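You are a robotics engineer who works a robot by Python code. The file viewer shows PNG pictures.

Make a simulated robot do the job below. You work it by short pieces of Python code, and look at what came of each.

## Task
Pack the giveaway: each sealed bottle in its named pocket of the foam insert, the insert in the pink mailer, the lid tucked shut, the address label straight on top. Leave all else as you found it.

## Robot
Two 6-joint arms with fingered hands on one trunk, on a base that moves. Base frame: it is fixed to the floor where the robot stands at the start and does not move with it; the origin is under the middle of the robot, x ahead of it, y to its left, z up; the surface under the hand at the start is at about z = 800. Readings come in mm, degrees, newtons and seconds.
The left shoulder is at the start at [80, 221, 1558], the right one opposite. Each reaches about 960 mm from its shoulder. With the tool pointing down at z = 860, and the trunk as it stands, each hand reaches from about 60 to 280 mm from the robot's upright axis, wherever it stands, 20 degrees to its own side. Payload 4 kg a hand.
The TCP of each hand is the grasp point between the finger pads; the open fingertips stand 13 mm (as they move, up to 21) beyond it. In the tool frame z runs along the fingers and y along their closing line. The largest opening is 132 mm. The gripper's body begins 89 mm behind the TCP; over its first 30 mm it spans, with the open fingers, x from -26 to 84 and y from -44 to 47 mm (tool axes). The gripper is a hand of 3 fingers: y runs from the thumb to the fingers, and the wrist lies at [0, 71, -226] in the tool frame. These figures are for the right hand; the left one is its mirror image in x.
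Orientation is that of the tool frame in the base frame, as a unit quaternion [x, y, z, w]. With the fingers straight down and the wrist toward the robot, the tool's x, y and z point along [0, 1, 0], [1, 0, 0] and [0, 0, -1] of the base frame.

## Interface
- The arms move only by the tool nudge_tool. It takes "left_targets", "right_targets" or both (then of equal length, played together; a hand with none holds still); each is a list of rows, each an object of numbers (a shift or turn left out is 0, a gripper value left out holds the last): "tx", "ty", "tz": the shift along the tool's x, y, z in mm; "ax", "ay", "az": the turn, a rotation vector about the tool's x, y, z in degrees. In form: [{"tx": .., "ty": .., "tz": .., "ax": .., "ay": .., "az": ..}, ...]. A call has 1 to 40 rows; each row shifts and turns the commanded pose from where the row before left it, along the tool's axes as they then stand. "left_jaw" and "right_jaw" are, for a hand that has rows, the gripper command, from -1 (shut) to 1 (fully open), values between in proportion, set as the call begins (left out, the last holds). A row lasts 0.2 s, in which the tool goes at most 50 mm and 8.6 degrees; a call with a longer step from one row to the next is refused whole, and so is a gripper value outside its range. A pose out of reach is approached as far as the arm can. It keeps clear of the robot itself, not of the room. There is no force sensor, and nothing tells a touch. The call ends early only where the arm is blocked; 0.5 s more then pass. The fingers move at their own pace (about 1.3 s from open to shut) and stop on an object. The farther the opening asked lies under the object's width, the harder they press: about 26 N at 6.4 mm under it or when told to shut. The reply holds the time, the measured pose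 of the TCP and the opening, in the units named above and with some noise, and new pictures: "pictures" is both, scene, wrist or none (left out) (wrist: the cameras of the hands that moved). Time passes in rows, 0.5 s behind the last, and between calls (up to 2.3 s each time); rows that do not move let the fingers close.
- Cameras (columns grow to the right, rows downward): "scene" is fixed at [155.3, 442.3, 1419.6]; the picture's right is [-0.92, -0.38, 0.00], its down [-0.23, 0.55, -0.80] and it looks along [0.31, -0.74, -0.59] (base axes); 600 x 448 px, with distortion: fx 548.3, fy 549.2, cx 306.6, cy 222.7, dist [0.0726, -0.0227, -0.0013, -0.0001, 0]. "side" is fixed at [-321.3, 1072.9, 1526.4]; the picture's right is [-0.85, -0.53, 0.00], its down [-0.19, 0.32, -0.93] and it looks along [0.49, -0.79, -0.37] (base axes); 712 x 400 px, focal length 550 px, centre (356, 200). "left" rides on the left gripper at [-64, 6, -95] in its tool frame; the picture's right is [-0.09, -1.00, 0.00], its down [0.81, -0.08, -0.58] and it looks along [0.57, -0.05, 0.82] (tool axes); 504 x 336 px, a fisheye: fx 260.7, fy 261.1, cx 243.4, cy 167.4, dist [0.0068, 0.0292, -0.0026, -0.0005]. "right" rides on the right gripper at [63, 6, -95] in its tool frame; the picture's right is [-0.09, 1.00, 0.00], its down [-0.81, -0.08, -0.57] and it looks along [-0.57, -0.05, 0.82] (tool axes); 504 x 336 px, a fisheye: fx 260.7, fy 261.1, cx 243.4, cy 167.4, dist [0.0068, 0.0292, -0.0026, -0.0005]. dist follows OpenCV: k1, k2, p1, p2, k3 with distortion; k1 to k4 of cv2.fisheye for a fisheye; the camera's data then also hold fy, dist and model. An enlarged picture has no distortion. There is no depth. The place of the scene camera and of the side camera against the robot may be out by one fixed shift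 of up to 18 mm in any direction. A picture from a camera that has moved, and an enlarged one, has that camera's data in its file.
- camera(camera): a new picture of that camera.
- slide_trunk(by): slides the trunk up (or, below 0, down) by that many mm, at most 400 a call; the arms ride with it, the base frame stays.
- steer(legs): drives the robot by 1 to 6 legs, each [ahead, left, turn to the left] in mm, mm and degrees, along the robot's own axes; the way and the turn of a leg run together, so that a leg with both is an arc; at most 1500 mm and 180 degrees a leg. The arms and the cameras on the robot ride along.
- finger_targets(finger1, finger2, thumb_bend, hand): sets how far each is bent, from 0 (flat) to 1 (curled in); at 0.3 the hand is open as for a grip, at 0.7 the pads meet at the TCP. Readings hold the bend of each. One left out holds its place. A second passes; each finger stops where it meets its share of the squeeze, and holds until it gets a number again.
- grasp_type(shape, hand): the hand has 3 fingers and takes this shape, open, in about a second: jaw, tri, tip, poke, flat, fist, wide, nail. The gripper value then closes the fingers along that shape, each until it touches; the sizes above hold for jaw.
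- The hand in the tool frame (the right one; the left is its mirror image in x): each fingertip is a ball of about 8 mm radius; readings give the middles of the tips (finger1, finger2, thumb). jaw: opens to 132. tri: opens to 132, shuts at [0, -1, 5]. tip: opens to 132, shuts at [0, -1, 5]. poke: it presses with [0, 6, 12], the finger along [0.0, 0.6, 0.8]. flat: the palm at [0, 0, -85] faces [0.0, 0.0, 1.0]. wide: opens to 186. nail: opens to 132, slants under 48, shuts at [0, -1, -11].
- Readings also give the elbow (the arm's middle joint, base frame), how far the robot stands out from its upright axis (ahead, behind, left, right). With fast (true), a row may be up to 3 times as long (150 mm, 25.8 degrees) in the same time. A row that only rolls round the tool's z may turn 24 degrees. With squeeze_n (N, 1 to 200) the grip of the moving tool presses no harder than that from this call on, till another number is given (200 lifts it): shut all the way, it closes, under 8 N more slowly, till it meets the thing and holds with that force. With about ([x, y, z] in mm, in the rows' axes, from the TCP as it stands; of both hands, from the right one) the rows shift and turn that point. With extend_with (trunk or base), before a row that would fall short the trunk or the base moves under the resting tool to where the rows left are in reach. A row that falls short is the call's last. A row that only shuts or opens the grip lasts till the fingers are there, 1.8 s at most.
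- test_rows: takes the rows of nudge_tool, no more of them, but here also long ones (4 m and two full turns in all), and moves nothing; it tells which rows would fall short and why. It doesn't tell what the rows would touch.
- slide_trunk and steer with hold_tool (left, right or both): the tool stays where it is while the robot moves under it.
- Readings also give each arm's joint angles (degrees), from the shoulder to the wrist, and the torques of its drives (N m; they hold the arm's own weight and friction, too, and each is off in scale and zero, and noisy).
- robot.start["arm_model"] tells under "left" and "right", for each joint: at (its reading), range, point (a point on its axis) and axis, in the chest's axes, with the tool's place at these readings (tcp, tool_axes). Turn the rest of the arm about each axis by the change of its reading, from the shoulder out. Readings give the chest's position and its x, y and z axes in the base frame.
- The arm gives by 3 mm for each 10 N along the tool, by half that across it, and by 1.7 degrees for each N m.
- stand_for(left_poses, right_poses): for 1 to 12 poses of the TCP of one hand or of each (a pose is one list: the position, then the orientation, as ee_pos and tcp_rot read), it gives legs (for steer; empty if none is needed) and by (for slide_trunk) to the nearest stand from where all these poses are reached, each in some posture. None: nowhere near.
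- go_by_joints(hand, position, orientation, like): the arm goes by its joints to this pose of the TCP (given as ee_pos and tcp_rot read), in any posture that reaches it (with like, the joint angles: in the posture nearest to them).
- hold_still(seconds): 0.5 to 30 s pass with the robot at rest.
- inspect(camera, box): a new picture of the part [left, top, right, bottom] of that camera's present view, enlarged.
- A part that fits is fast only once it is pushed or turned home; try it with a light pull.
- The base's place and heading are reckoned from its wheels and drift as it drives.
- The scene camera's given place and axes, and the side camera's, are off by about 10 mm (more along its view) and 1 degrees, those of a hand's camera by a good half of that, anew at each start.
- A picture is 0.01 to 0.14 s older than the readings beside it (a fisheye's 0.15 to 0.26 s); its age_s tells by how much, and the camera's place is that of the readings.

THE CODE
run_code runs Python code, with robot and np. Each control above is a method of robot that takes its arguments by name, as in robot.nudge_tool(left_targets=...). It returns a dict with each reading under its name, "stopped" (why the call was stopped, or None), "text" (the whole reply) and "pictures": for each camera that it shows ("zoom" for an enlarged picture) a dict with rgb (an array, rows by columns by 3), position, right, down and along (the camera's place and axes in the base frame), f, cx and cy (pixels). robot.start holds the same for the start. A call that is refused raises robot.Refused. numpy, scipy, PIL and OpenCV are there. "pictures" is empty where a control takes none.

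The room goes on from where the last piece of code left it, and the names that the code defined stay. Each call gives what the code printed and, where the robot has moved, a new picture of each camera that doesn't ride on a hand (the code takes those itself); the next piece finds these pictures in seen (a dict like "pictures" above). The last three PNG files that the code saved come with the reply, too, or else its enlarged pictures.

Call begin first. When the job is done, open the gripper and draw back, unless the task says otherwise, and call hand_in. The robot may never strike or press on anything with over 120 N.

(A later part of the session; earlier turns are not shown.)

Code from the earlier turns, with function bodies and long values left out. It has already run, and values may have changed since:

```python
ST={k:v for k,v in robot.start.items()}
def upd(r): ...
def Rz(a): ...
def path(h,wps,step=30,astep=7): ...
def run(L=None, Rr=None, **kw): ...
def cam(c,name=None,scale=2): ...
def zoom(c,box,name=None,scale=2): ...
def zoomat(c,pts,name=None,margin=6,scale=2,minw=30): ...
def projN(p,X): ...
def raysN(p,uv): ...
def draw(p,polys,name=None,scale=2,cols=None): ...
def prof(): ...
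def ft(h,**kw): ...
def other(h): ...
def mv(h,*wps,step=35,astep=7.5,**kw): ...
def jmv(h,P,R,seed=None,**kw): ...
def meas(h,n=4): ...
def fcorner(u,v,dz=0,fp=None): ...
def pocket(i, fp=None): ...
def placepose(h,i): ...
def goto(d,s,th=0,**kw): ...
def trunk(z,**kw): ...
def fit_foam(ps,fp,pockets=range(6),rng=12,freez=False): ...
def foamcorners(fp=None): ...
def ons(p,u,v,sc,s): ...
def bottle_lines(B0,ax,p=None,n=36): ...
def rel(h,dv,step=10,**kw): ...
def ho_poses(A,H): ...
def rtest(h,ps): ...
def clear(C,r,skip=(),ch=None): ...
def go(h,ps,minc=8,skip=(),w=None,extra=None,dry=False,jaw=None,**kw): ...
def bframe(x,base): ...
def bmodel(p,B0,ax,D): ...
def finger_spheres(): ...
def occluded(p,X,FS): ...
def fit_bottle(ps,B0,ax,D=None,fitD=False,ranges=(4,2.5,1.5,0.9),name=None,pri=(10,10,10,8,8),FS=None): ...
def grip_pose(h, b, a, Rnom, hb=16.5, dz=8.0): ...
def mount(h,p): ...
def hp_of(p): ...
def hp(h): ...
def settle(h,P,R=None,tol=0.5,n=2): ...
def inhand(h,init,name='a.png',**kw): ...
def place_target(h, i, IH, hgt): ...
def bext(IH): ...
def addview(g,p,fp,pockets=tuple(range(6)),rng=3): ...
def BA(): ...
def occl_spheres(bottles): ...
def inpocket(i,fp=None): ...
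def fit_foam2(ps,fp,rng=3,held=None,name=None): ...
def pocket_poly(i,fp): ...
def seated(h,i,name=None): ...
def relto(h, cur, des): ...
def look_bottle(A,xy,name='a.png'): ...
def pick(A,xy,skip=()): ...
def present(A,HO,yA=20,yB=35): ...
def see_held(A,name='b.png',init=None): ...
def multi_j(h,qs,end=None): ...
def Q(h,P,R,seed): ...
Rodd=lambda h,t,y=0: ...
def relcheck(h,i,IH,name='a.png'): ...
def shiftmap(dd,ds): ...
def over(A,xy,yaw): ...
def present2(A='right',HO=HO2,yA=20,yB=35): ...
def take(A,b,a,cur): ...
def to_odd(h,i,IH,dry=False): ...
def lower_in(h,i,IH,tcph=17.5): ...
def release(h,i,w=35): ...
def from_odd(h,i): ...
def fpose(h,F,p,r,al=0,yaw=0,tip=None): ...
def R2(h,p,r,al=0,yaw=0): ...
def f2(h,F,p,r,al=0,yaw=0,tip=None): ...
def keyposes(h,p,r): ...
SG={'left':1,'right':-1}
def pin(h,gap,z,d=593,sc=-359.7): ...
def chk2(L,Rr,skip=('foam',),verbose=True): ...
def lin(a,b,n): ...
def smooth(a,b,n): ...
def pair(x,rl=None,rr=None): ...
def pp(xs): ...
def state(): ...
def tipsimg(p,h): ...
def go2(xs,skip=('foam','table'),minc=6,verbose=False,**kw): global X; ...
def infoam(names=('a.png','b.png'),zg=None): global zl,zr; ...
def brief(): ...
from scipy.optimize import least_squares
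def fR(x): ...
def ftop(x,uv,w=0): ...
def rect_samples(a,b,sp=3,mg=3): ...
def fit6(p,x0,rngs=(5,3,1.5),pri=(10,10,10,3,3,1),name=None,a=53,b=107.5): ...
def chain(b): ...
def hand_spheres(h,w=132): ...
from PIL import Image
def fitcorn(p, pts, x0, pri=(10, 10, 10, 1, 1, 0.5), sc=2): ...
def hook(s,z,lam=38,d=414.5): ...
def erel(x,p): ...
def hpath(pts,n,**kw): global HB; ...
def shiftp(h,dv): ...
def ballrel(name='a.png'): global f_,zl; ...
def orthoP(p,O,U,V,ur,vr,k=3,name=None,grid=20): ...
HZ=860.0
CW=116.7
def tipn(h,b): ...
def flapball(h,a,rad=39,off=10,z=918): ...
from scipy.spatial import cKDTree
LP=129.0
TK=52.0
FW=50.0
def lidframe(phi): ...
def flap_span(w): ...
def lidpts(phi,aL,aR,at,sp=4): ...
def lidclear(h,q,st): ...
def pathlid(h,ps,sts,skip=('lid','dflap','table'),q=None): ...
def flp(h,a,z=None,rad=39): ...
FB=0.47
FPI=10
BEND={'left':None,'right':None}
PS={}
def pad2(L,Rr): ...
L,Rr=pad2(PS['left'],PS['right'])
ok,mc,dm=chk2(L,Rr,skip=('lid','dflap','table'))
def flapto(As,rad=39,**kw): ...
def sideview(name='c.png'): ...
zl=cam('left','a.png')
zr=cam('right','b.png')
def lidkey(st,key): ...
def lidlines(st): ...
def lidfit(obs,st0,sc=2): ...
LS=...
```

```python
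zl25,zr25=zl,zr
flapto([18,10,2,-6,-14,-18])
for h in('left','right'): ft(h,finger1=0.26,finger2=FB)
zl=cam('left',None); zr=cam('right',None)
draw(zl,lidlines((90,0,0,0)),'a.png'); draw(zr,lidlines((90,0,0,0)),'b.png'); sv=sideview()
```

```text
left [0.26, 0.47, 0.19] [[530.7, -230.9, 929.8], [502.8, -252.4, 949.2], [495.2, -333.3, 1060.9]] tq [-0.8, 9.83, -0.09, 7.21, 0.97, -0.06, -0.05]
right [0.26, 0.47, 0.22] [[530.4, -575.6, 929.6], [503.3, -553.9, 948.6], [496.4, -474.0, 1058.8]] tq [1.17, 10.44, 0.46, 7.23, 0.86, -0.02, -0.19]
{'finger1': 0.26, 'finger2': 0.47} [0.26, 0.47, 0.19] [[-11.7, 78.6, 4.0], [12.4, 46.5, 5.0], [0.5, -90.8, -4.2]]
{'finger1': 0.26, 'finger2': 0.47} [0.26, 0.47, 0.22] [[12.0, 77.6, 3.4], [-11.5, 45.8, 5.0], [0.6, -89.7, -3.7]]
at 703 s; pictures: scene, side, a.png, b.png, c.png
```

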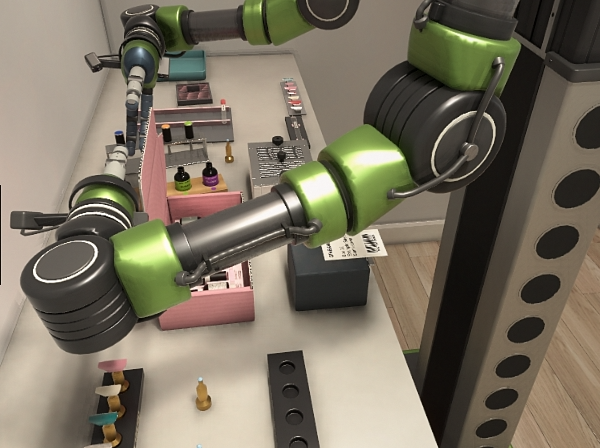

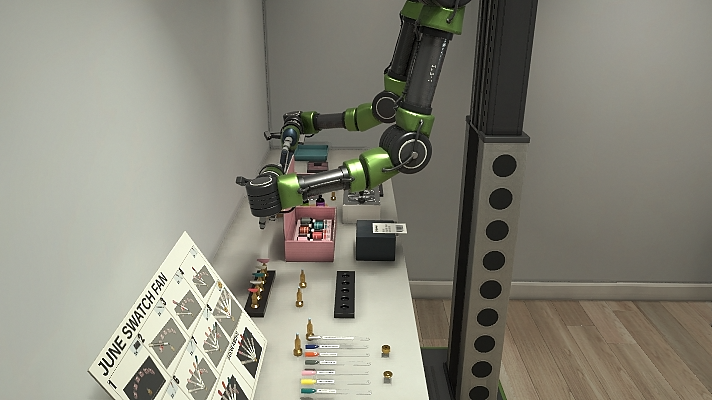

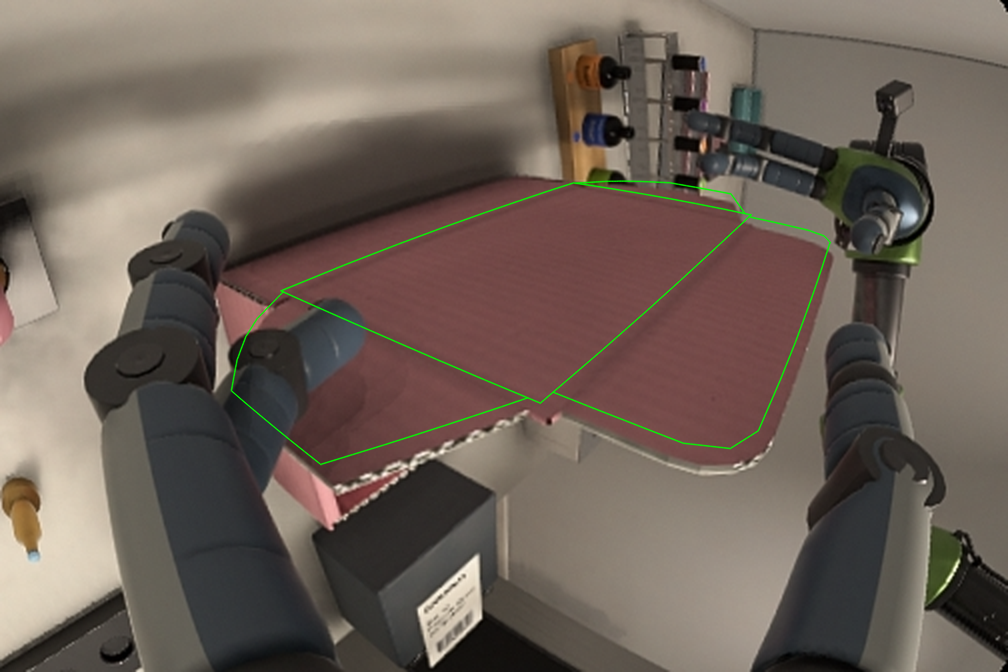

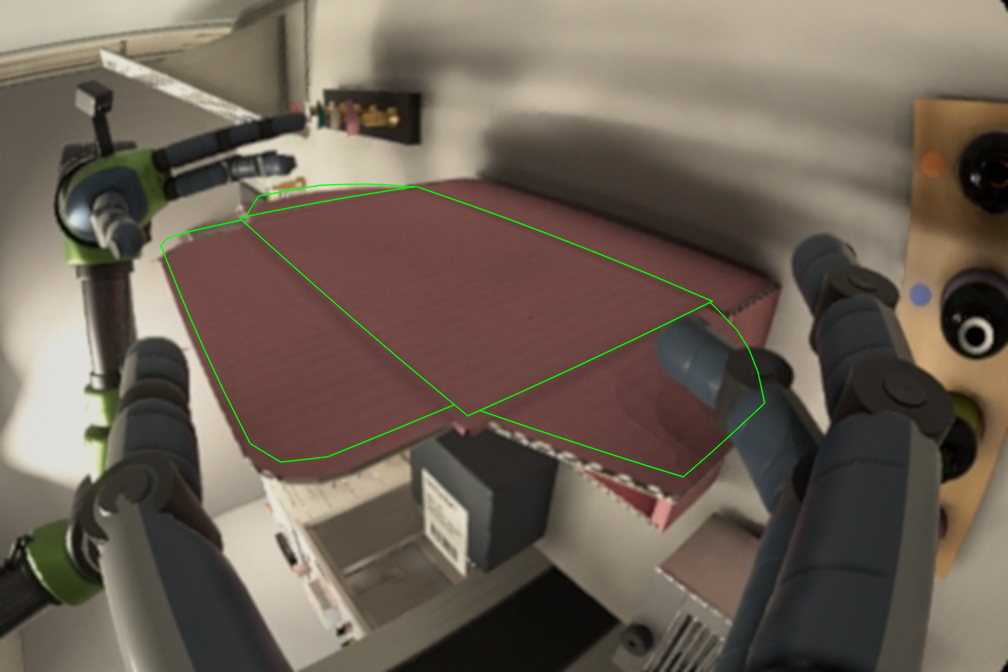

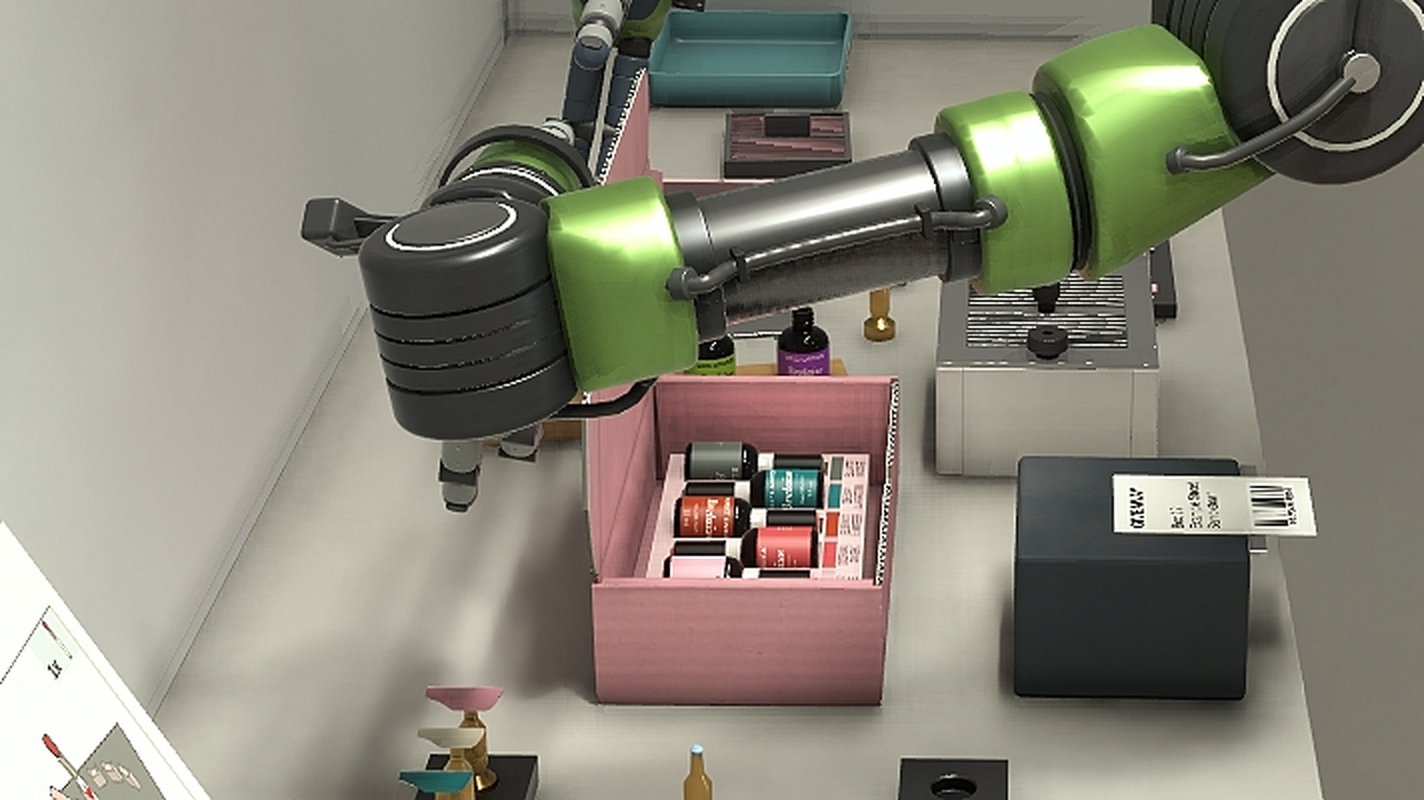

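```python
def flap1(h,As,rad=39,z=None):
    ps=[flp(h,a,rad=rad,z=z) for a in As]
    ok,mc,dm=chk2(ps if h=='left' else None,ps if h=='right' else None,skip=('lid','dflap','table'),verbose=False); assert ok and mc>10 and dm>10,(ok,mc,dm)
    run(ps if h=='left' else None,ps if h=='right' else None); upd(robot.hold_still(seconds=0.6)); state()
flap1('left',[-10,-2,6,12,18,24,30,35,40],rad=42)
zl=cam('left',None); zr=cam('right',None)
draw(zl,lidlines((87,35,0,0)),'a.png'); draw(zr,lidlines((87,35,0,0)),'b.png'); sv=sideview()
```

```text
left [0.26, 0.46, 0.19] [[492.2, -226.6, 930.6], [464.5, -244.9, 950.8], [456.4, -328.9, 1061.6]] tq [-0.73, 7.71, 0.09, 6.91, 0.9, -0.11, 0.05]
right [0.26, 0.47, 0.22] [[530.3, -575.7, 929.6], [503.2, -554.0, 948.6], [496.3, -474.1, 1058.8]] tq [0.85, 10.88, 0.08, 6.7, 0.85, 0.0, -0.18]
at 706 s; pictures: scene, side, a.png, b.png, c.png
```

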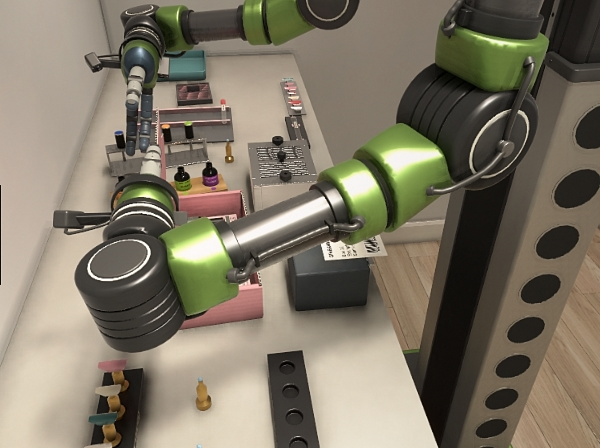

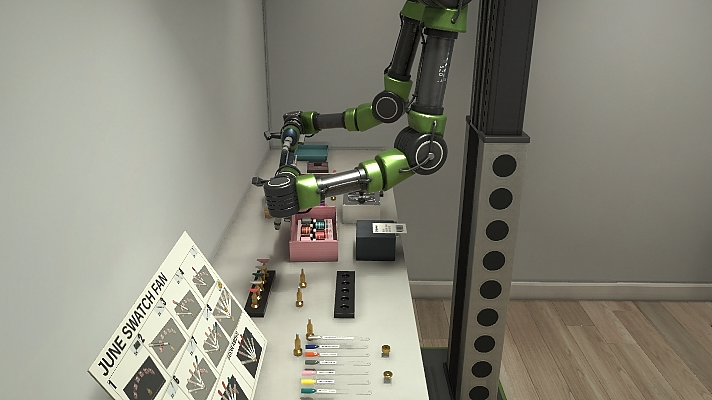

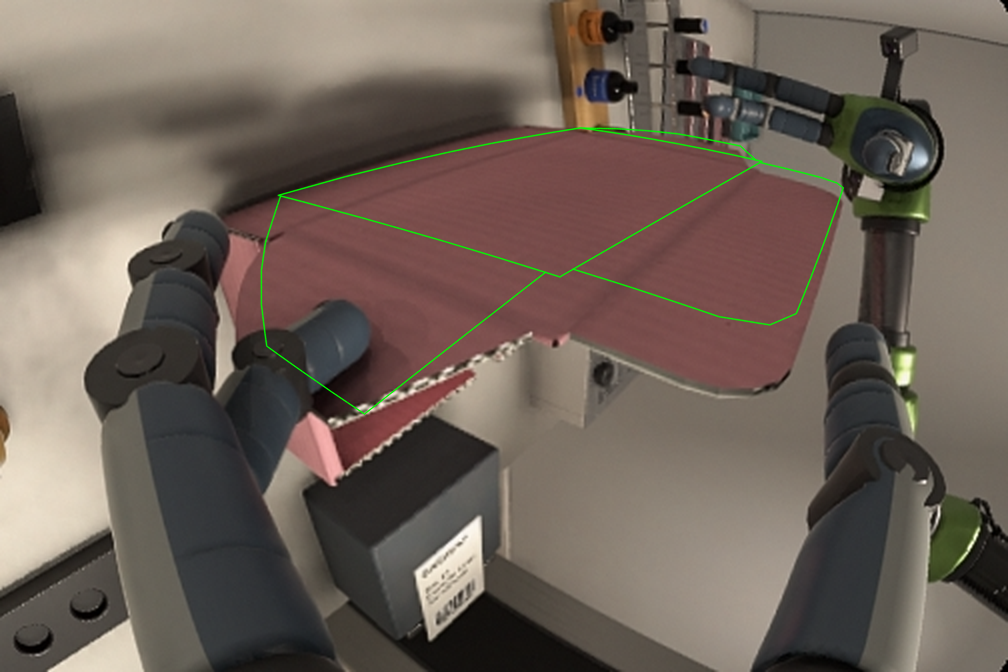

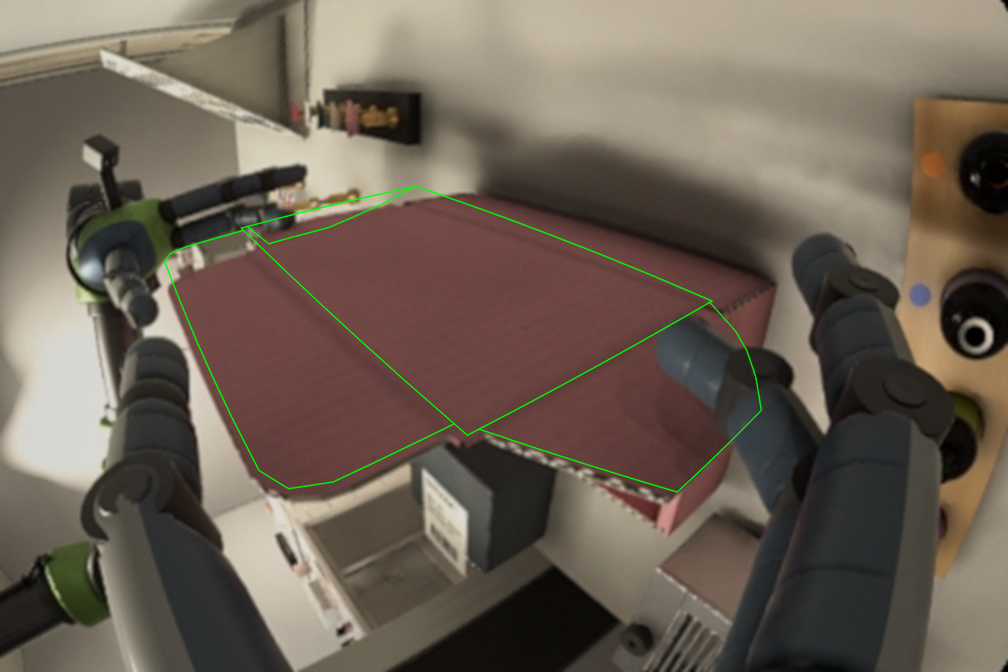

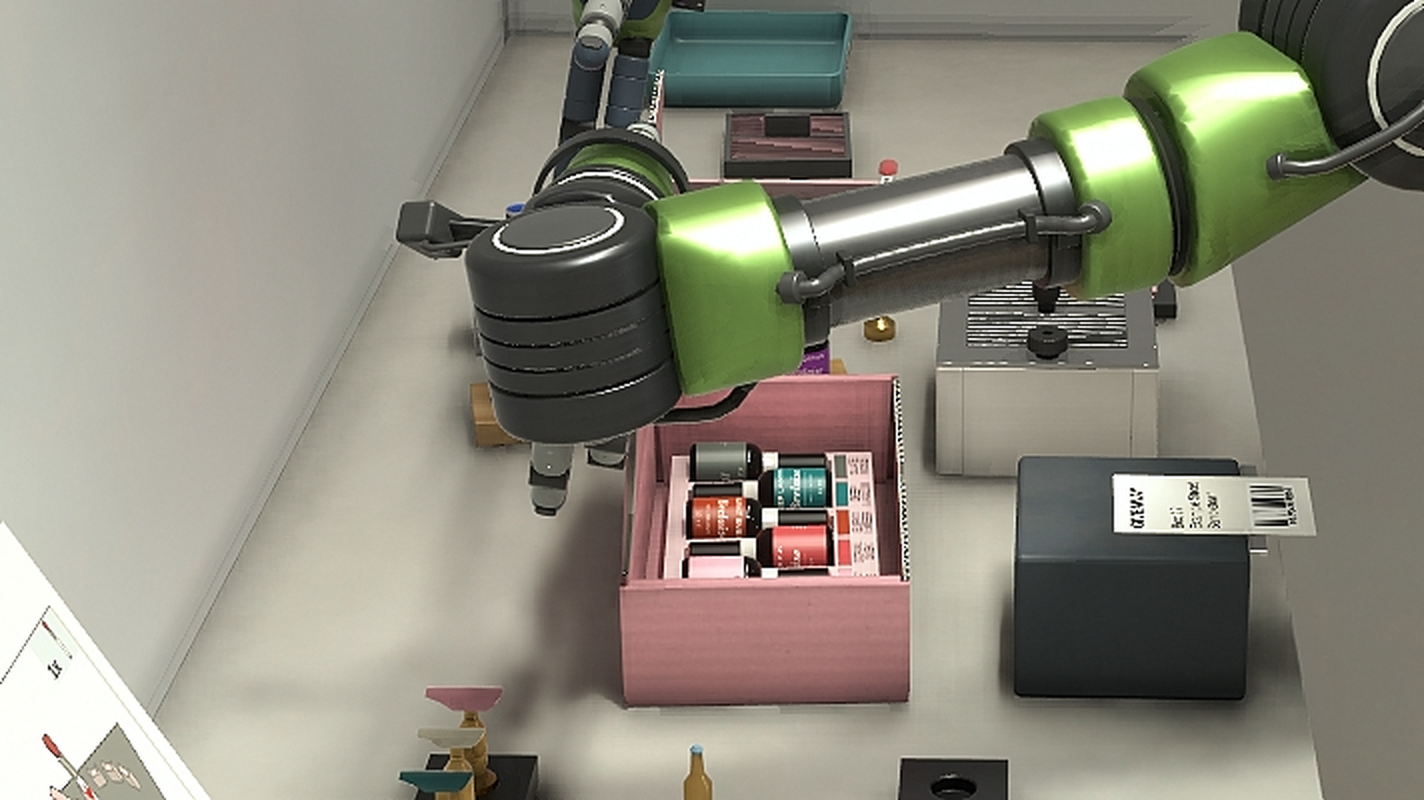

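```python
flap1('left',[30,20,10,0,-10,-16],rad=42)
ft('left',finger1=0.26,finger2=FB)
L=path('left',[f2('left',(500,-245,1000),FPI,44,tip=tipn('left',FB)),f2('left',(490,-250,1020),8,30,tip=tipn('left',FB))],15,5)
Rr=path('right',[f2('right',(503,-558,1000),FPI,44,tip=tipn('right',FB)),f2('right',(493,-555,1020),8,30,tip=tipn('right',FB))],15,5)
pathlid('left',L,(87,5,0,0)); pathlid('right',Rr,(87,5,0,0))
L,Rr=pad2(L,Rr); ok,mc,dm=chk2(L,Rr,skip=('lid','dflap','table')); assert ok and mc>10 and dm>10
run(L,Rr); upd(robot.hold_still(seconds=0.6))
zl=cam('left','a.png'); zr=cam('right','b.png'); sv=sideview()
```

```text
left [0.26, 0.47, 0.19] [[531.2, -227.0, 928.7], [503.0, -250.2, 948.3], [495.8, -329.4, 1059.8]] tq [-0.97, 9.74, 0.06, 7.12, 0.97, -0.06, -0.09]
right [0.26, 0.47, 0.22] [[530.3, -575.6, 929.5], [503.1, -553.9, 948.5], [496.2, -474.0, 1058.7]] tq [1.07, 11.47, 0.42, 7.04, 0.86, 0.02, -0.15]
{'finger1': 0.26, 'finger2': 0.47} [0.26, 0.47, 0.19] [[-11.7, 78.6, 4.0], [12.7, 45.2, 6.2], [0.5, -90.8, -4.2]]
left ik 0.0 q [   9.    1.    0.  103.   72. -101.   93.] {'fL': (19, 0), 'tuck': (32, 0), 'panel': (36, 0), 'nails': (70, 0), 'box': (97, 0), 'wall': (109, 0)}
right ik 0.0 q [  11.    1.    0.  102.   72. -102.   92.] {'fR': (15, 0), 'tuck': (33, 0), 'panel': (34, 0), 'openb2': (70, 0), 'openb': (84, 0), 'box': (96, 0)}
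left {'nails': 70, 'box': 97, 'wall': 109, 'nailbase': 121}
right {'openb2': 70, 'openb': 84, 'box': 96, 'wall': 108}
ik 0.0 hands apart 53 | every row is in reach
left fingertips at the last pose, as now bent (base frame): [[556.0, 81.0, 1009.0], [550.0, 43.0, 1020.0], [610.0, -52.0, 1097.0]]
right fingertips at the last pose, as now bent (base frame): [[748.0, -225.0, 1009.0], [711.0, -214.0, 1020.0], [653.0, -117.0, 1097.0]]
at 712 s; pictures: scene, side, a.png, b.png, c.png
```

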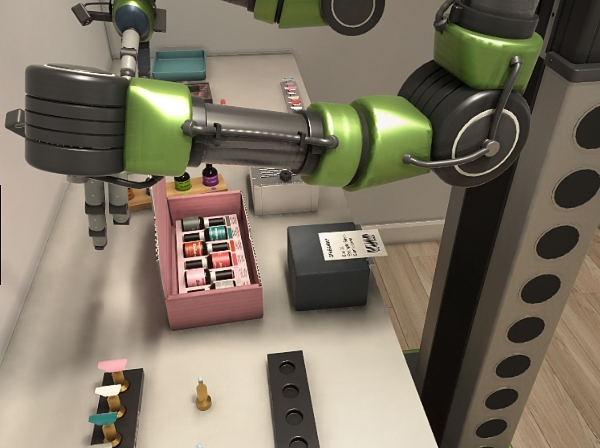

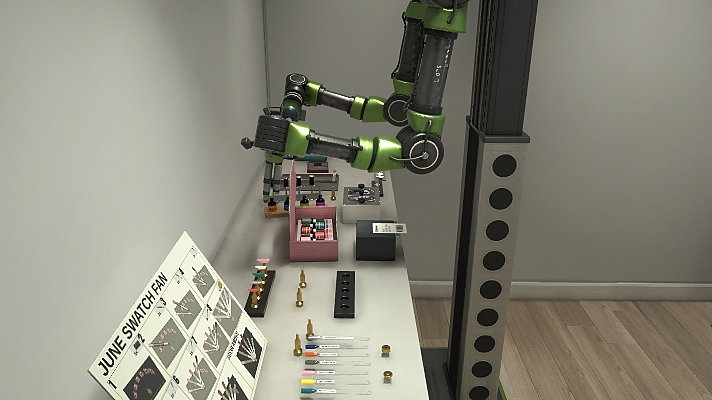

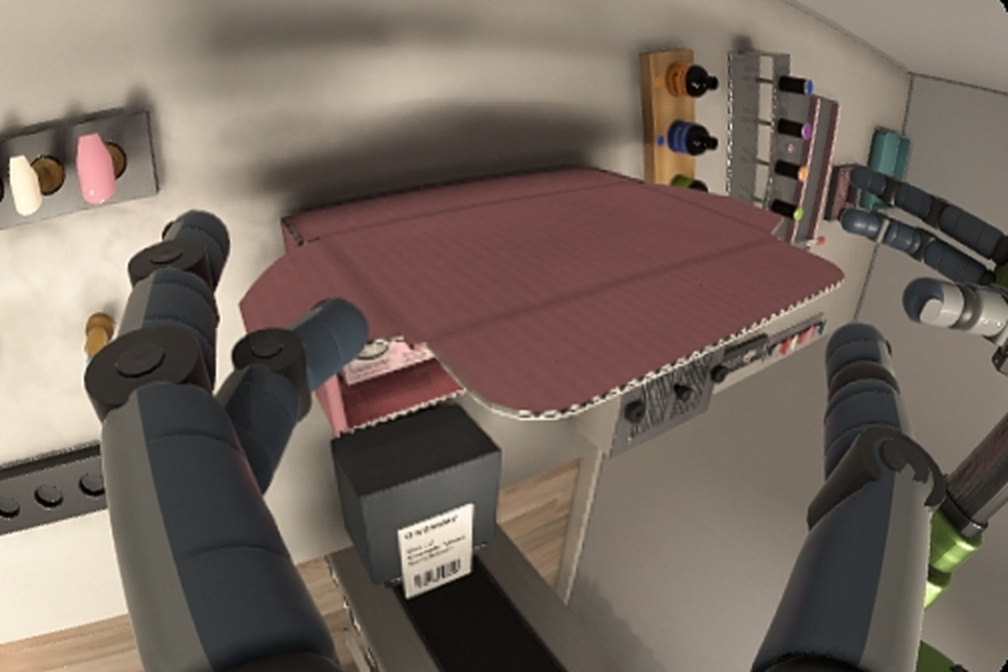

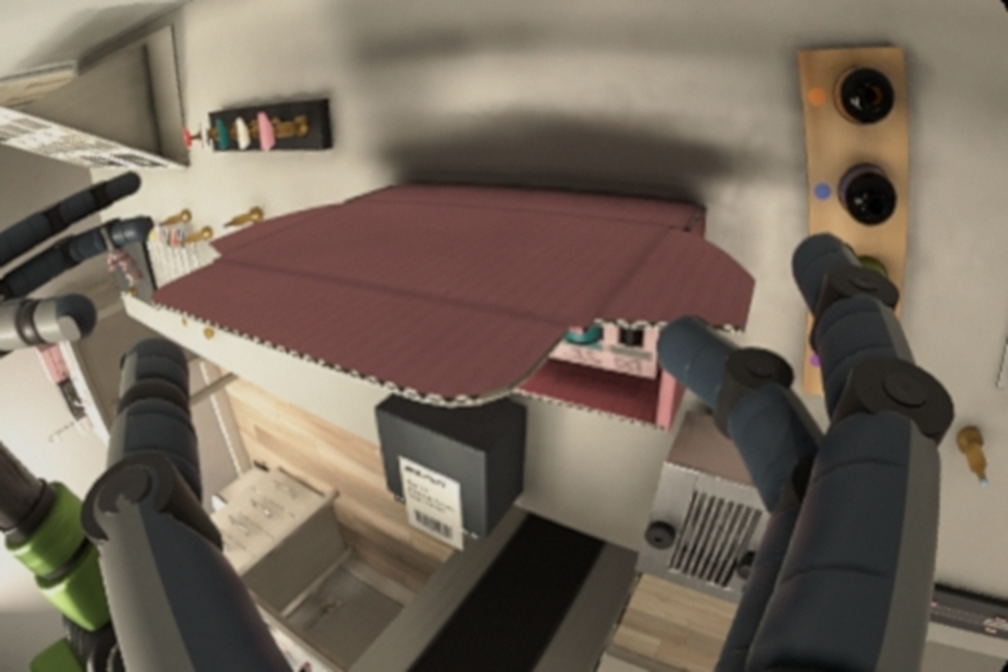

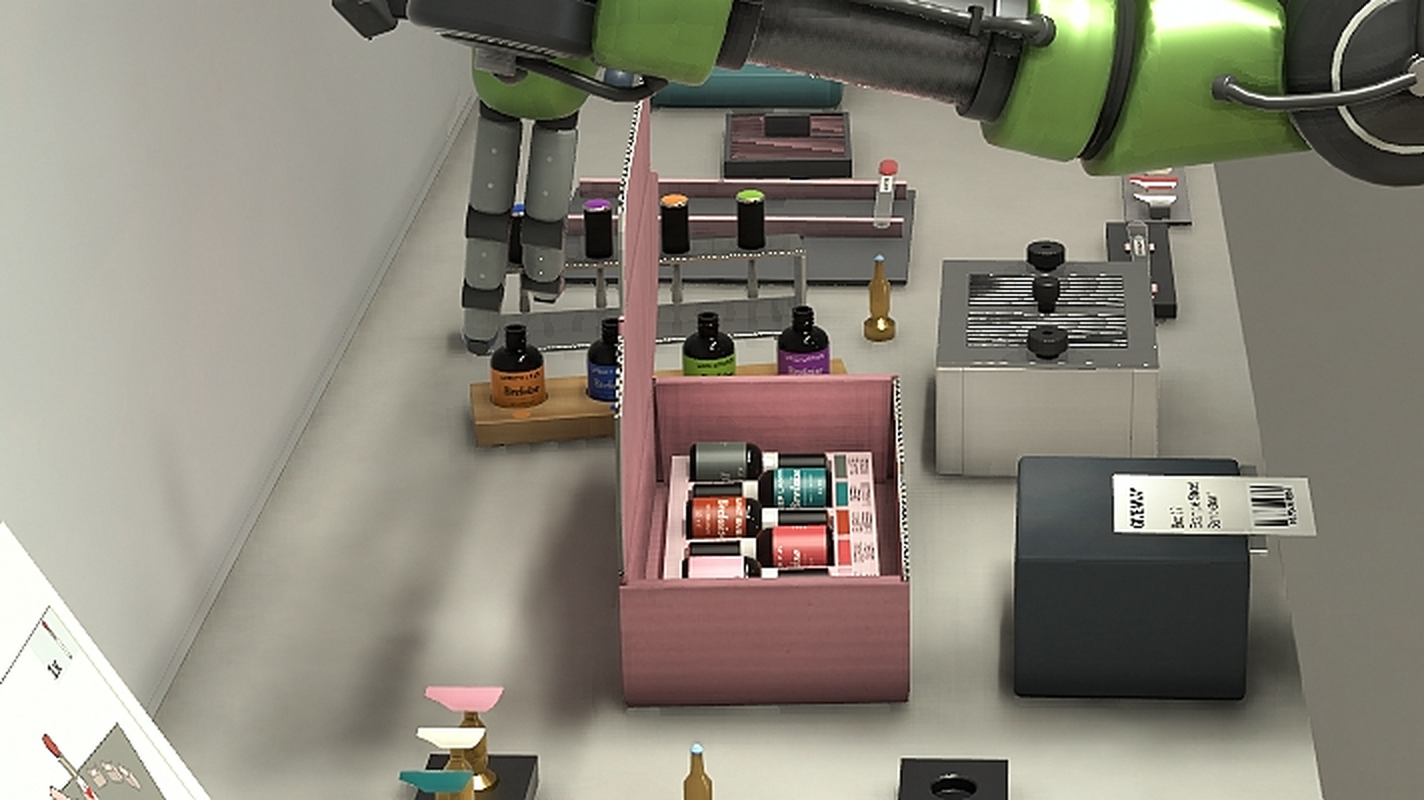

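```python
za=zoom('left',[110,90,290,230],None); zb=zoom('left',[330,70,440,160],None); zc=zoom('right',[210,85,400,225],None); zd=zoom('right',[60,80,210,170],None)
def two(a,b,name):
    A=Image.fromarray(a['rgb']).resize((a['rgb'].shape[1]*3//2,a['rgb'].shape[0]*3//2),Image.LANCZOS); B=Image.fromarray(b['rgb']).resize((b['rgb'].shape[1]*3//2,b['rgb'].shape[0]*3//2),Image.LANCZOS)
    im=Image.new('RGB',(A.width+B.width,max(A.height,B.height))); im.paste(A,(0,0)); im.paste(B,(A.width,0)); im.save(name); print(A.size,B.size)
two(za,zb,'a.png'); two(zd,zc,'b.png')
```

```text
(756, 756) (756, 756)
(756, 756) (756, 756)
at 712 s; pictures: a.png, b.png
```

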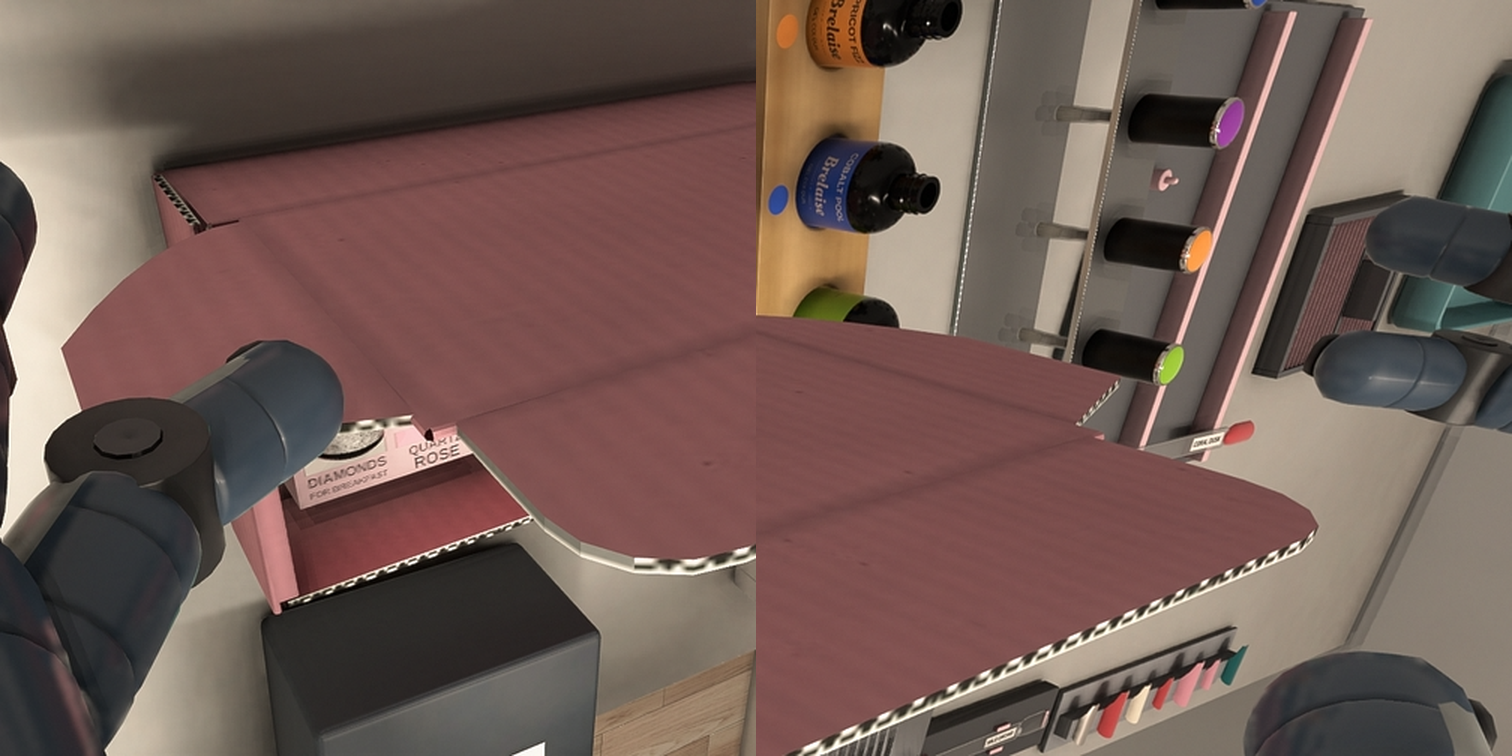

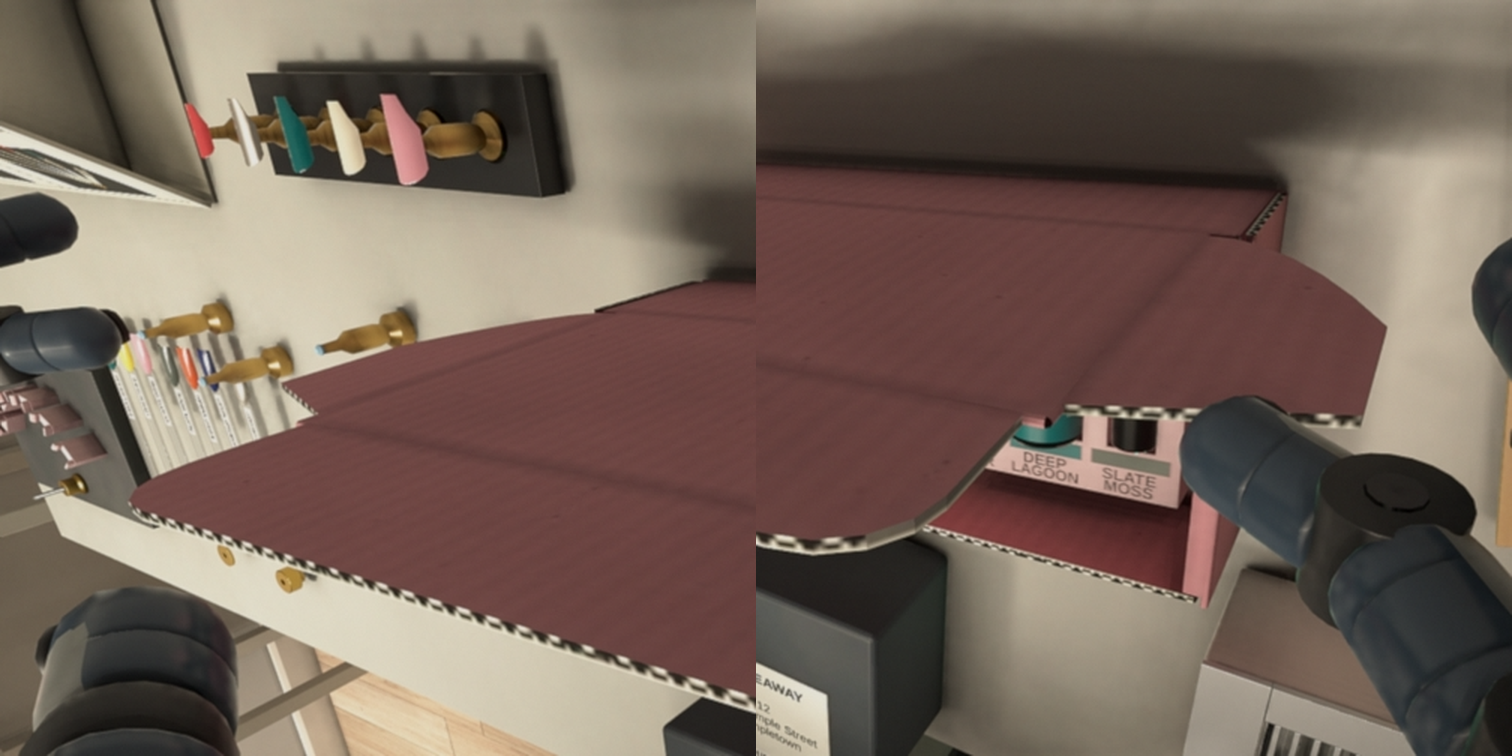

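```python
def rayp(p,u,v,sc=1.5):
    D=raysN(p,np.array([[(u+.5)/sc-.5,(v+.5)/sc-.5]]))[0]; return np.array(p['position'],float),D/np.linalg.norm(D)
def tri2(*rs):
    A=sum(np.eye(3)-np.outer(d,d) for c,d in rs); b=sum((np.eye(3)-np.outer(d,d))@c for c,d in rs); X=np.linalg.solve(A,b)
    return X,max(np.linalg.norm(np.cross(X-c,d)) for c,d in rs)
def atz(r,z): c,d=r; return c+d*(z-c[2])/d[2]
def show(n,t): print(n,np.round(t[0],1),round(t[1],1))
show('nubL',tri2(rayp(za,429,435),rayp(zd,298,424)))
show('nubR',tri2(rayp(zb,1103-756,438),rayp(zc,1047-756,421)))
show('flap top root L',tri2(rayp(za,412,420),rayp(zd,316,414)))
show('flap top root R',tri2(rayp(zb,1078-756,423),rayp(zc,1066-756,408)))
show('ftopR',tri2(rayp(zb,1119-756,382),rayp(zc,1361-756,420)))
show('box back-left bottom',tri2(rayp(za,160,172),rayp(zd,702,282)))
show('box back-left top',tri2(rayp(za,203,229),rayp(zd,596,311)))
print('front-left top',atz(rayp(za,277,613),860).round(1),'front-right top',atz(rayp(zc,1206-756,606),860).round(1))
print('back-left top',atz(rayp(za,203,229),860).round(1),'back-right top',atz(rayp(zc,1247-756,239),860).round(1))
show('tuck top L',tri2(rayp(za,695,566),rayp(zd,145,517)))
show('tuck top R',tri2(rayp(zb,1300-756,544),rayp(zc,795-756,545)))
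```

```text
nubL [ 462.  -284.8  988.4] 0.2
nubR [ 474.4 -516.8  989.6] 0.2
flap top root L [ 462.6 -284.   982.4] 0.1
flap top root R [ 475.2 -518.1  982.8] 0.6
ftopR [ 476.  -567.8  964. ] 0.0
box back-left bottom [ 465.2 -274.7  801.9] 1.1
box back-left top [ 465.2 -274.1  862.5] 0.2
front-left top [ 330.8 -279.3  860. ] front-right top [ 344.4 -535.1  860. ]
back-left top [ 464.6 -274.6  860. ] back-right top [ 476.8 -526.8  860. ]
tuck top L [ 459.1 -305.7 1039.9] 0.6
tuck top R [ 470.4 -495.  1041.6] 0.2
at 712 s; pictures: none, as the robot has not moved
```

```python
HD=469.7; SC=-400.7; PSI=2.9; CW=116.5
def lidframe(phi):
    f=np.radians(phi); Rp=Rz(PSI); return np.array([HD,SC,HZ]),Rp@np.array([-np.cos(f),0,np.sin(f)]),Rp@np.array([np.sin(f),0,np.cos(f)])
def svec(): return Rz(PSI)@np.array([0,1.,0])
def lidpts(phi,aL,aR,at,sp=4):
    O,e,n=lidframe(phi); sv=svec(); out={}
    l,v=np.meshgrid(np.arange(0,LP+.1,sp),np.linspace(-CW,CW,60)); out['panel']=O+l.reshape(-1,1)*e+v.reshape(-1,1)*sv
    for nm,sg,a in(('fL',1,aL),('fR',-1,aR)):
        a=np.radians(a); dv=sg*sv*np.cos(a)-n*np.sin(a); pts=[]
        for w in np.linspace(0,FW,14):
            l0,l1=flap_span(w); pts.append(O+np.linspace(l0,l1,28)[:,None]*e+sv*sg*CW+dv*w)
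        out[nm]=np.vstack(pts)
    a=np.radians(at); dv=e*np.cos(a)-n*np.sin(a)
    w,v=np.meshgrid(np.linspace(0,TK,14),np.linspace(-110.7,110.7,56)); out['tuck']=O+e*LP+w.reshape(-1,1)*dv+v.reshape(-1,1)*sv
    return out
def lidkey(st,key):
    phi,aL,aR,at=st[:4]; O,e,n=lidframe(phi); sv=svec()
    sg=1 if key[-1]=='L' else -1; k=key[:-1]
    if k=='nub': return O+e*LP+sv*sg*CW
    if k=='hinge': return O+sv*sg*CW
    a=np.radians(aL if sg>0 else aR); dv=sg*sv*np.cos(a)-n*np.sin(a)
    if k=='ftop': return O+e*104+sv*sg*CW+dv*FW
    if k=='fbot': return O+e*55+sv*sg*CW+dv*FW
    a=np.radians(at); dt=e*np.cos(a)-n*np.sin(a)
    if k=='tuck': return O+e*LP+dt*(TK-4.4)+sv*sg*(110.7-4.4)
def lidlines(st):
    phi,aL,aR,at=st[:4]; O,e,n=lidframe(phi); sv=svec(); out=[]
    def dens(P): return np.vstack([np.linspace(P[i],P[i+1],8) for i in range(len(P)-1)])
    out.append(dens([O+sv*CW,O+sv*CW+e*LP,O-sv*CW+e*LP,O-sv*CW,O+sv*CW]))
    for sg,a in((1,aL),(-1,aR)):
        a=np.radians(a); dv=sg*sv*np.cos(a)-n*np.sin(a); B=O+sv*sg*CW
        out.append(dens([B+e*flap_span(w)[0]+dv*w for w in(0,10,20,30,40,50)]+[B+e*104+dv*50,B+e*123]))
    a=np.radians(at); dt=e*np.cos(a)-n*np.sin(a); B=O+e*LP
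    out.append(dens([B+sv*v+dt*w for v,w in((110.7,0),(110.7,TK-15),(106.3,TK-4.4),(95.7,TK),(-95.7,TK),(-106.3,TK-4.4),(-110.7,TK-15),(-110.7,0))]))
    return out
from scipy.optimize import brentq
GB=dict(f=0.49,t=0.58,p=0,r=27,z=940,w=40,phi=89.3)
TN={h:tipn(h,GB['f']) for h in SG}; TT={h:np.array([0,-chain(GB['t'])[2][0],chain(GB['t'])[2][1]]) for h in SG}
def strad(h,a,gap=0,dz=0,w=None,ret=False):
    sg=SG[h]; O,e,n=lidframe(GB['phi']); sv=svec(); w=w or GB['w']; ar=np.radians(a); off=9.5+gap
    N=O+e*(GB['z']-HZ)+np.array([0,0,dz])+n*(-w*np.sin(ar)+off*np.cos(ar))+sg*sv*(CW+w*np.cos(ar)+off*np.sin(ar))
    def Rg(g): return Rz(PSI+sg*g)@R2(h,GB['p'],GB['r'])
    def fn(g): return (N-np.array([0,0,dz])+Rg(g)@(TT[h]-TN[h])-O)@n+off
    g=brentq(fn,-60,70) if fn(-60)*fn(70)<0 else None
    R=Rg(g)
    if ret: return g,((N+R@(TT[h]-TN[h])-O)@sv*sg-CW),(N+R@(TT[h]-TN[h]))[2]
    return (N-R@TN[h],R)
def Rsgn(h): return 1
for h in SG:
    print([np.round(strad(h,a,ret=True),0).tolist() for a in (0,30,60,90,120)],np.round(strad(h,0,5,ret=True)))
    BEND[h]=[0.3,GB['f'],GB['t']]
    q=np.array(ST[h+'_joint angles'],float)
    q=pathlid(h,[strad(h,0,5,dz) for dz in (100,80,60,40,20,0)],(89.3,2,2,0),q=q,skip=('lid','dflap','table'))
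    As=list(range(0,126,10)); ps=[strad(h,a) for a in As]; q=pathlid(h,ps,[(89.3,a,a,0) for a in As],q=q)
    Ch,rh=hand_spheres(h)
    for a in (0,60,90,120):
        P,R=strad(h,a); C=Ch@R.T+P; Lp=lidpts(89.3,a,a,0); dd,_=cKDTree(np.vstack(list(Lp.values()))).query(C); c=dd-rh-1.5; o=np.argsort(c)[:6]
        print(a,[(Ch[i].round(0).tolist(),round(c[i])) for i in o])
BEND={'left':None,'right':None}
```

```text
[[-28.0, -22.0, 973.0], [-9.0, -26.0, 973.0], [7.0, -34.0, 972.0], [17.0, -49.0, 972.0], [16.0, -70.0, 972.0]] [-37. -18. 973.]
left ik 82.7 q [   1.   11.    0.   76.   60. -115.   72.] {'tuck': (-10, 4), 'panel': (-3, 3), 'fL': (5, 2), 'box': (51, 5), 'nails': (68, 5), 'wall': (94, 5)}
left ik 14.8 q [  1. -13.   0. 104.  65. -74.  99.] {'tuck': (-10, 0), 'panel': (-4, 11), 'fL': (0, 1), 'box': (57, 12), 'nails': (60, 2), 'gold': (103, 5)}
0 [([0.0, -45.0, -53.0], -9), ([0.0, -40.0, -66.0], -8), ([0.0, -50.0, -41.0], -4), ([0.0, -47.0, -29.0], -2), ([0.0, -45.0, -18.0], -1), ([0.0, -29.0, 5.0], 0)]
60 [([0.0, -50.0, -41.0], -3), ([0.0, -42.0, -7.0], -3), ([0.0, -45.0, -18.0], -3), ([0.0, -47.0, -29.0], -2), ([0.0, -45.0, -53.0], -2), ([0.0, -36.0, -1.0], -1)]
90 [([0.0, -42.0, -7.0], -4), ([0.0, -45.0, -18.0], -3), ([0.0, -50.0, -41.0], -3), ([0.0, -47.0, -29.0], -2), ([0.0, -36.0, -1.0], -2), ([0.0, -29.0, 5.0], 0)]
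120 [([0.0, -42.0, -7.0], -4), ([0.0, -45.0, -18.0], -3), ([0.0, -50.0, -41.0], -3), ([0.0, -47.0, -29.0], -2), ([0.0, -36.0, -1.0], -2), ([0.0, -29.0, 5.0], 0)]
[[-28.0, -22.0, 973.0], [-9.0, -26.0, 973.0], [7.0, -34.0, 972.0], [17.0, -49.0, 972.0], [16.0, -70.0, 972.0]] [-37. -18. 973.]
right ik 107.7 q [   0.   16.    0.   68.   56. -115.   66.] {'tuck': (-11, 4), 'panel': (-11, 5), 'fR': (13, 3), 'box': (41, 5), 'openb2': (58, 5), 'wall': (67, 5)}
right ik 36.4 q [  3.  -9.   0. 101.  66. -81.  96.] {'tuck': (-11, 0), 'panel': (-9, 0), 'fR': (0, 2), 'openb2': (55, 1), 'box': (56, 12), 'openb': (62, 4)}
0 [([0.0, -45.0, -53.0], -9), ([0.0, -40.0, -66.0], -8), ([0.0, -50.0, -41.0], -4), ([0.0, -47.0, -29.0], -2), ([0.0, -45.0, -18.0], -1), ([0.0, -29.0, 5.0], 0)]
60 [([0.0, -50.0, -41.0], -3), ([0.0, -42.0, -7.0], -3), ([0.0, -45.0, -18.0], -3), ([0.0, -47.0, -29.0], -2), ([0.0, -45.0, -53.0], -2), ([0.0, -36.0, -1.0], -1)]
90 [([0.0, -42.0, -7.0], -4), ([0.0, -45.0, -18.0], -3), ([0.0, -50.0, -41.0], -3), ([0.0, -47.0, -29.0], -2), ([0.0, -36.0, -1.0], -2), ([0.0, -29.0, 5.0], 0)]
120 [([0.0, -42.0, -7.0], -4), ([0.0, -45.0, -18.0], -3), ([0.0, -50.0, -41.0], -3), ([0.0, -47.0, -29.0], -2), ([0.0, -36.0, -1.0], -2), ([0.0, -29.0, 5.0], 0)]
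at 712 s; pictures: none, as the robot has not moved
```

```python
def setG(**kw):
    global TN,TT
    GB.update(kw)
    c=chain(GB['f'])[2]; TN={'left':np.array([-12,c[0],c[1]]),'right':np.array([12,c[0],c[1]])}
    c=chain(GB['t'])[2]; TT={h:np.array([0,-c[0],c[1]]) for h in SG}
for p_,r_ in ((10,25),(14,22)):
  setG(p=p_,r=r_)
  for h in SG:
    print([np.round(strad(h,a,ret=True),0).tolist() for a in (0,30,60,90,120)],np.round(strad(h,0,5,ret=True)))
    BEND[h]=[GB['f'],0.28,GB['t']]
    q=np.array(ST[h+'_joint angles'],float)
    q=pathlid(h,[strad(h,0,4,dz) for dz in (100,80,60,40,20,0)],(89.3,2,2,0),q=q,skip=('lid','dflap','table'))
    As=list(range(0,126,10)); ps=[strad(h,a) for a in As]; q=pathlid(h,ps,[(89.3,a,a,0) for a in As],q=q)
    Ch,rh=hand_spheres(h)
    if h=='left':
      for a in (0,60,90,120):
        P,R=strad(h,a); C=Ch@R.T+P; Lp=lidpts(89.3,a,a,0); dd,_=cKDTree(np.vstack(list(Lp.values()))).query(C); c=dd-rh-1.5; o=np.argsort(c)[:6]
        print(a,[(Ch[i].round(0).tolist(),round(c[i])) for i in o])
  B={h:(lambda P,R:(hand_spheres(h)[0]@R.T+P,hand_spheres(h)[1]))(*strad(h,125)) for h in SG}
  print('apart',(np.linalg.norm(B['left'][0][:,None]-B['right'][0][None],axis=2)-B['left'][1][:,None]-B['right'][1][None]).min())
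BEND={'left':None,'right':None}
```

```text
[[-2.0, -25.0, 968.0], [16.0, -28.0, 968.0], [32.0, -36.0, 968.0], [41.0, -51.0, 967.0], [41.0, -73.0, 967.0]] [-11. -21. 968.]
left ik 0.0 q [  10.   -5.    0.   97.   65. -101.   76.] {'tuck': (3, 2), 'panel': (3, 4), 'fL': (5, 5), 'nails': (64, 5), 'box': (76, 5), 'gold': (91, 5)}
left ik 0.0 q [-17. -25.   0. 113.  44. -33. 119.] {'panel': (-4, 11), 'tuck': (-3, 9), 'fL': (-1, 0), 'box': (53, 10), 'nails': (70, 0), 'printer': (78, 11)}
0 [([-12.0, 53.0, -10.0], -1), ([-12.0, 48.0, -2.0], -1), ([0.0, -29.0, 5.0], 0), ([-12.0, 43.0, 5.0], 0), ([0.0, -36.0, -1.0], 0), ([0.0, -42.0, -7.0], 1)]
60 [([0.0, -42.0, -7.0], -3), ([0.0, -36.0, -1.0], -2), ([0.0, -29.0, 5.0], 0), ([-12.0, 43.0, 5.0], 0), ([0.0, -45.0, -18.0], 0), ([-12.0, 48.0, -2.0], 2)]
90 [([0.0, -42.0, -7.0], -4), ([0.0, -36.0, -1.0], -2), ([0.0, -45.0, -18.0], -1), ([0.0, -29.0, 5.0], 0), ([-12.0, 43.0, 5.0], 0), ([0.0, -47.0, -29.0], 2)]
120 [([0.0, -42.0, -7.0], -4), ([0.0, -36.0, -1.0], -2), ([0.0, -45.0, -18.0], -1), ([0.0, -29.0, 5.0], 0), ([-12.0, 43.0, 5.0], 0), ([0.0, -47.0, -29.0], 2)]
[[-2.0, -25.0, 968.0], [16.0, -28.0, 968.0], [32.0, -36.0, 968.0], [41.0, -51.0, 967.0], [41.0, -73.0, 967.0]] [-11. -21. 968.]
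right ik 0.0 q [  10.   -0.    0.   92.   65. -107.   73.] {'tuck': (3, 2), 'panel': (3, 4), 'fR': (5, 5), 'openb2': (54, 5), 'openb': (55, 5), 'box': (75, 5)}
right ik 0.0 q [-10. -23.   0. 112.  54. -43. 107.] {'panel': (-4, 11), 'tuck': (-3, 9), 'fR': (-1, 0), 'box': (53, 11), 'openb': (55, 0), 'openb2': (56, 0)}
apart 46.45048660917044
[[-1.0, -27.0, 963.0], [17.0, -30.0, 963.0], [32.0, -38.0, 963.0], [41.0, -53.0, 963.0], [40.0, -74.0, 963.0]] [-10. -23. 963.]
left ik 0.0 q [  9.  -8.   0. 100.  63. -97.  73.] {'tuck': (3, 1), 'panel': (3, 4), 'fL': (4, 5), 'nails': (64, 5), 'box': (76, 5), 'gold': (91, 5)}
left ik 0.0 q [-22. -24.   0. 113.  31. -31. 129.] {'panel': (-4, 10), 'fL': (-3, 0), 'tuck': (-1, 11), 'box': (54, 10), 'nails': (70, 0), 'printer': (78, 11)}
0 [([-12.0, 53.0, -10.0], -3), ([-12.0, 48.0, -2.0], -2), ([0.0, -29.0, 5.0], 0), ([-12.0, 43.0, 5.0], 0), ([-12.0, 54.0, -21.0], 0), ([0.0, -36.0, -1.0], 1)]
60 [([0.0, -42.0, -7.0], -3), ([0.0, -36.0, -1.0], -1), ([0.0, -29.0, 5.0], 0), ([-12.0, 43.0, 5.0], 0), ([0.0, -45.0, -18.0], 0), ([-12.0, 48.0, -2.0], 2)]
90 [([0.0, -42.0, -7.0], -4), ([0.0, -36.0, -1.0], -2), ([0.0, -45.0, -18.0], -1), ([-12.0, 43.0, 5.0], 0), ([0.0, -29.0, 5.0], 0), ([0.0, -47.0, -29.0], 2)]
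120 [([0.0, -42.0, -7.0], -4), ([0.0, -36.0, -1.0], -2), ([0.0, -45.0, -18.0], -1), ([0.0, -29.0, 5.0], 0), ([-12.0, 43.0, 5.0], 0), ([0.0, -47.0, -29.0], 2)]
[[-1.0, -27.0, 963.0], [17.0, -30.0, 963.0], [32.0, -38.0, 963.0], [41.0, -53.0, 963.0], [40.0, -74.0, 963.0]] [-10. -23. 963.]
right ik 0.0 q [  10.   -3.    0.   96.   63. -103.   70.] {'tuck': (3, 1), 'panel': (3, 4), 'fR': (4, 5), 'openb2': (54, 5), 'openb': (55, 5), 'box': (75, 5)}
right ik 0.0 q [-15. -23.   0. 113.  45. -39. 112.] {'panel': (-4, 10), 'fR': (-3, 0), 'tuck': (-1, 11), 'box': (54, 11), 'openb': (56, 0), 'openb2': (56, 0)}
apart 35.701508924044724
at 712 s; pictures: none, as the robot has not moved
```

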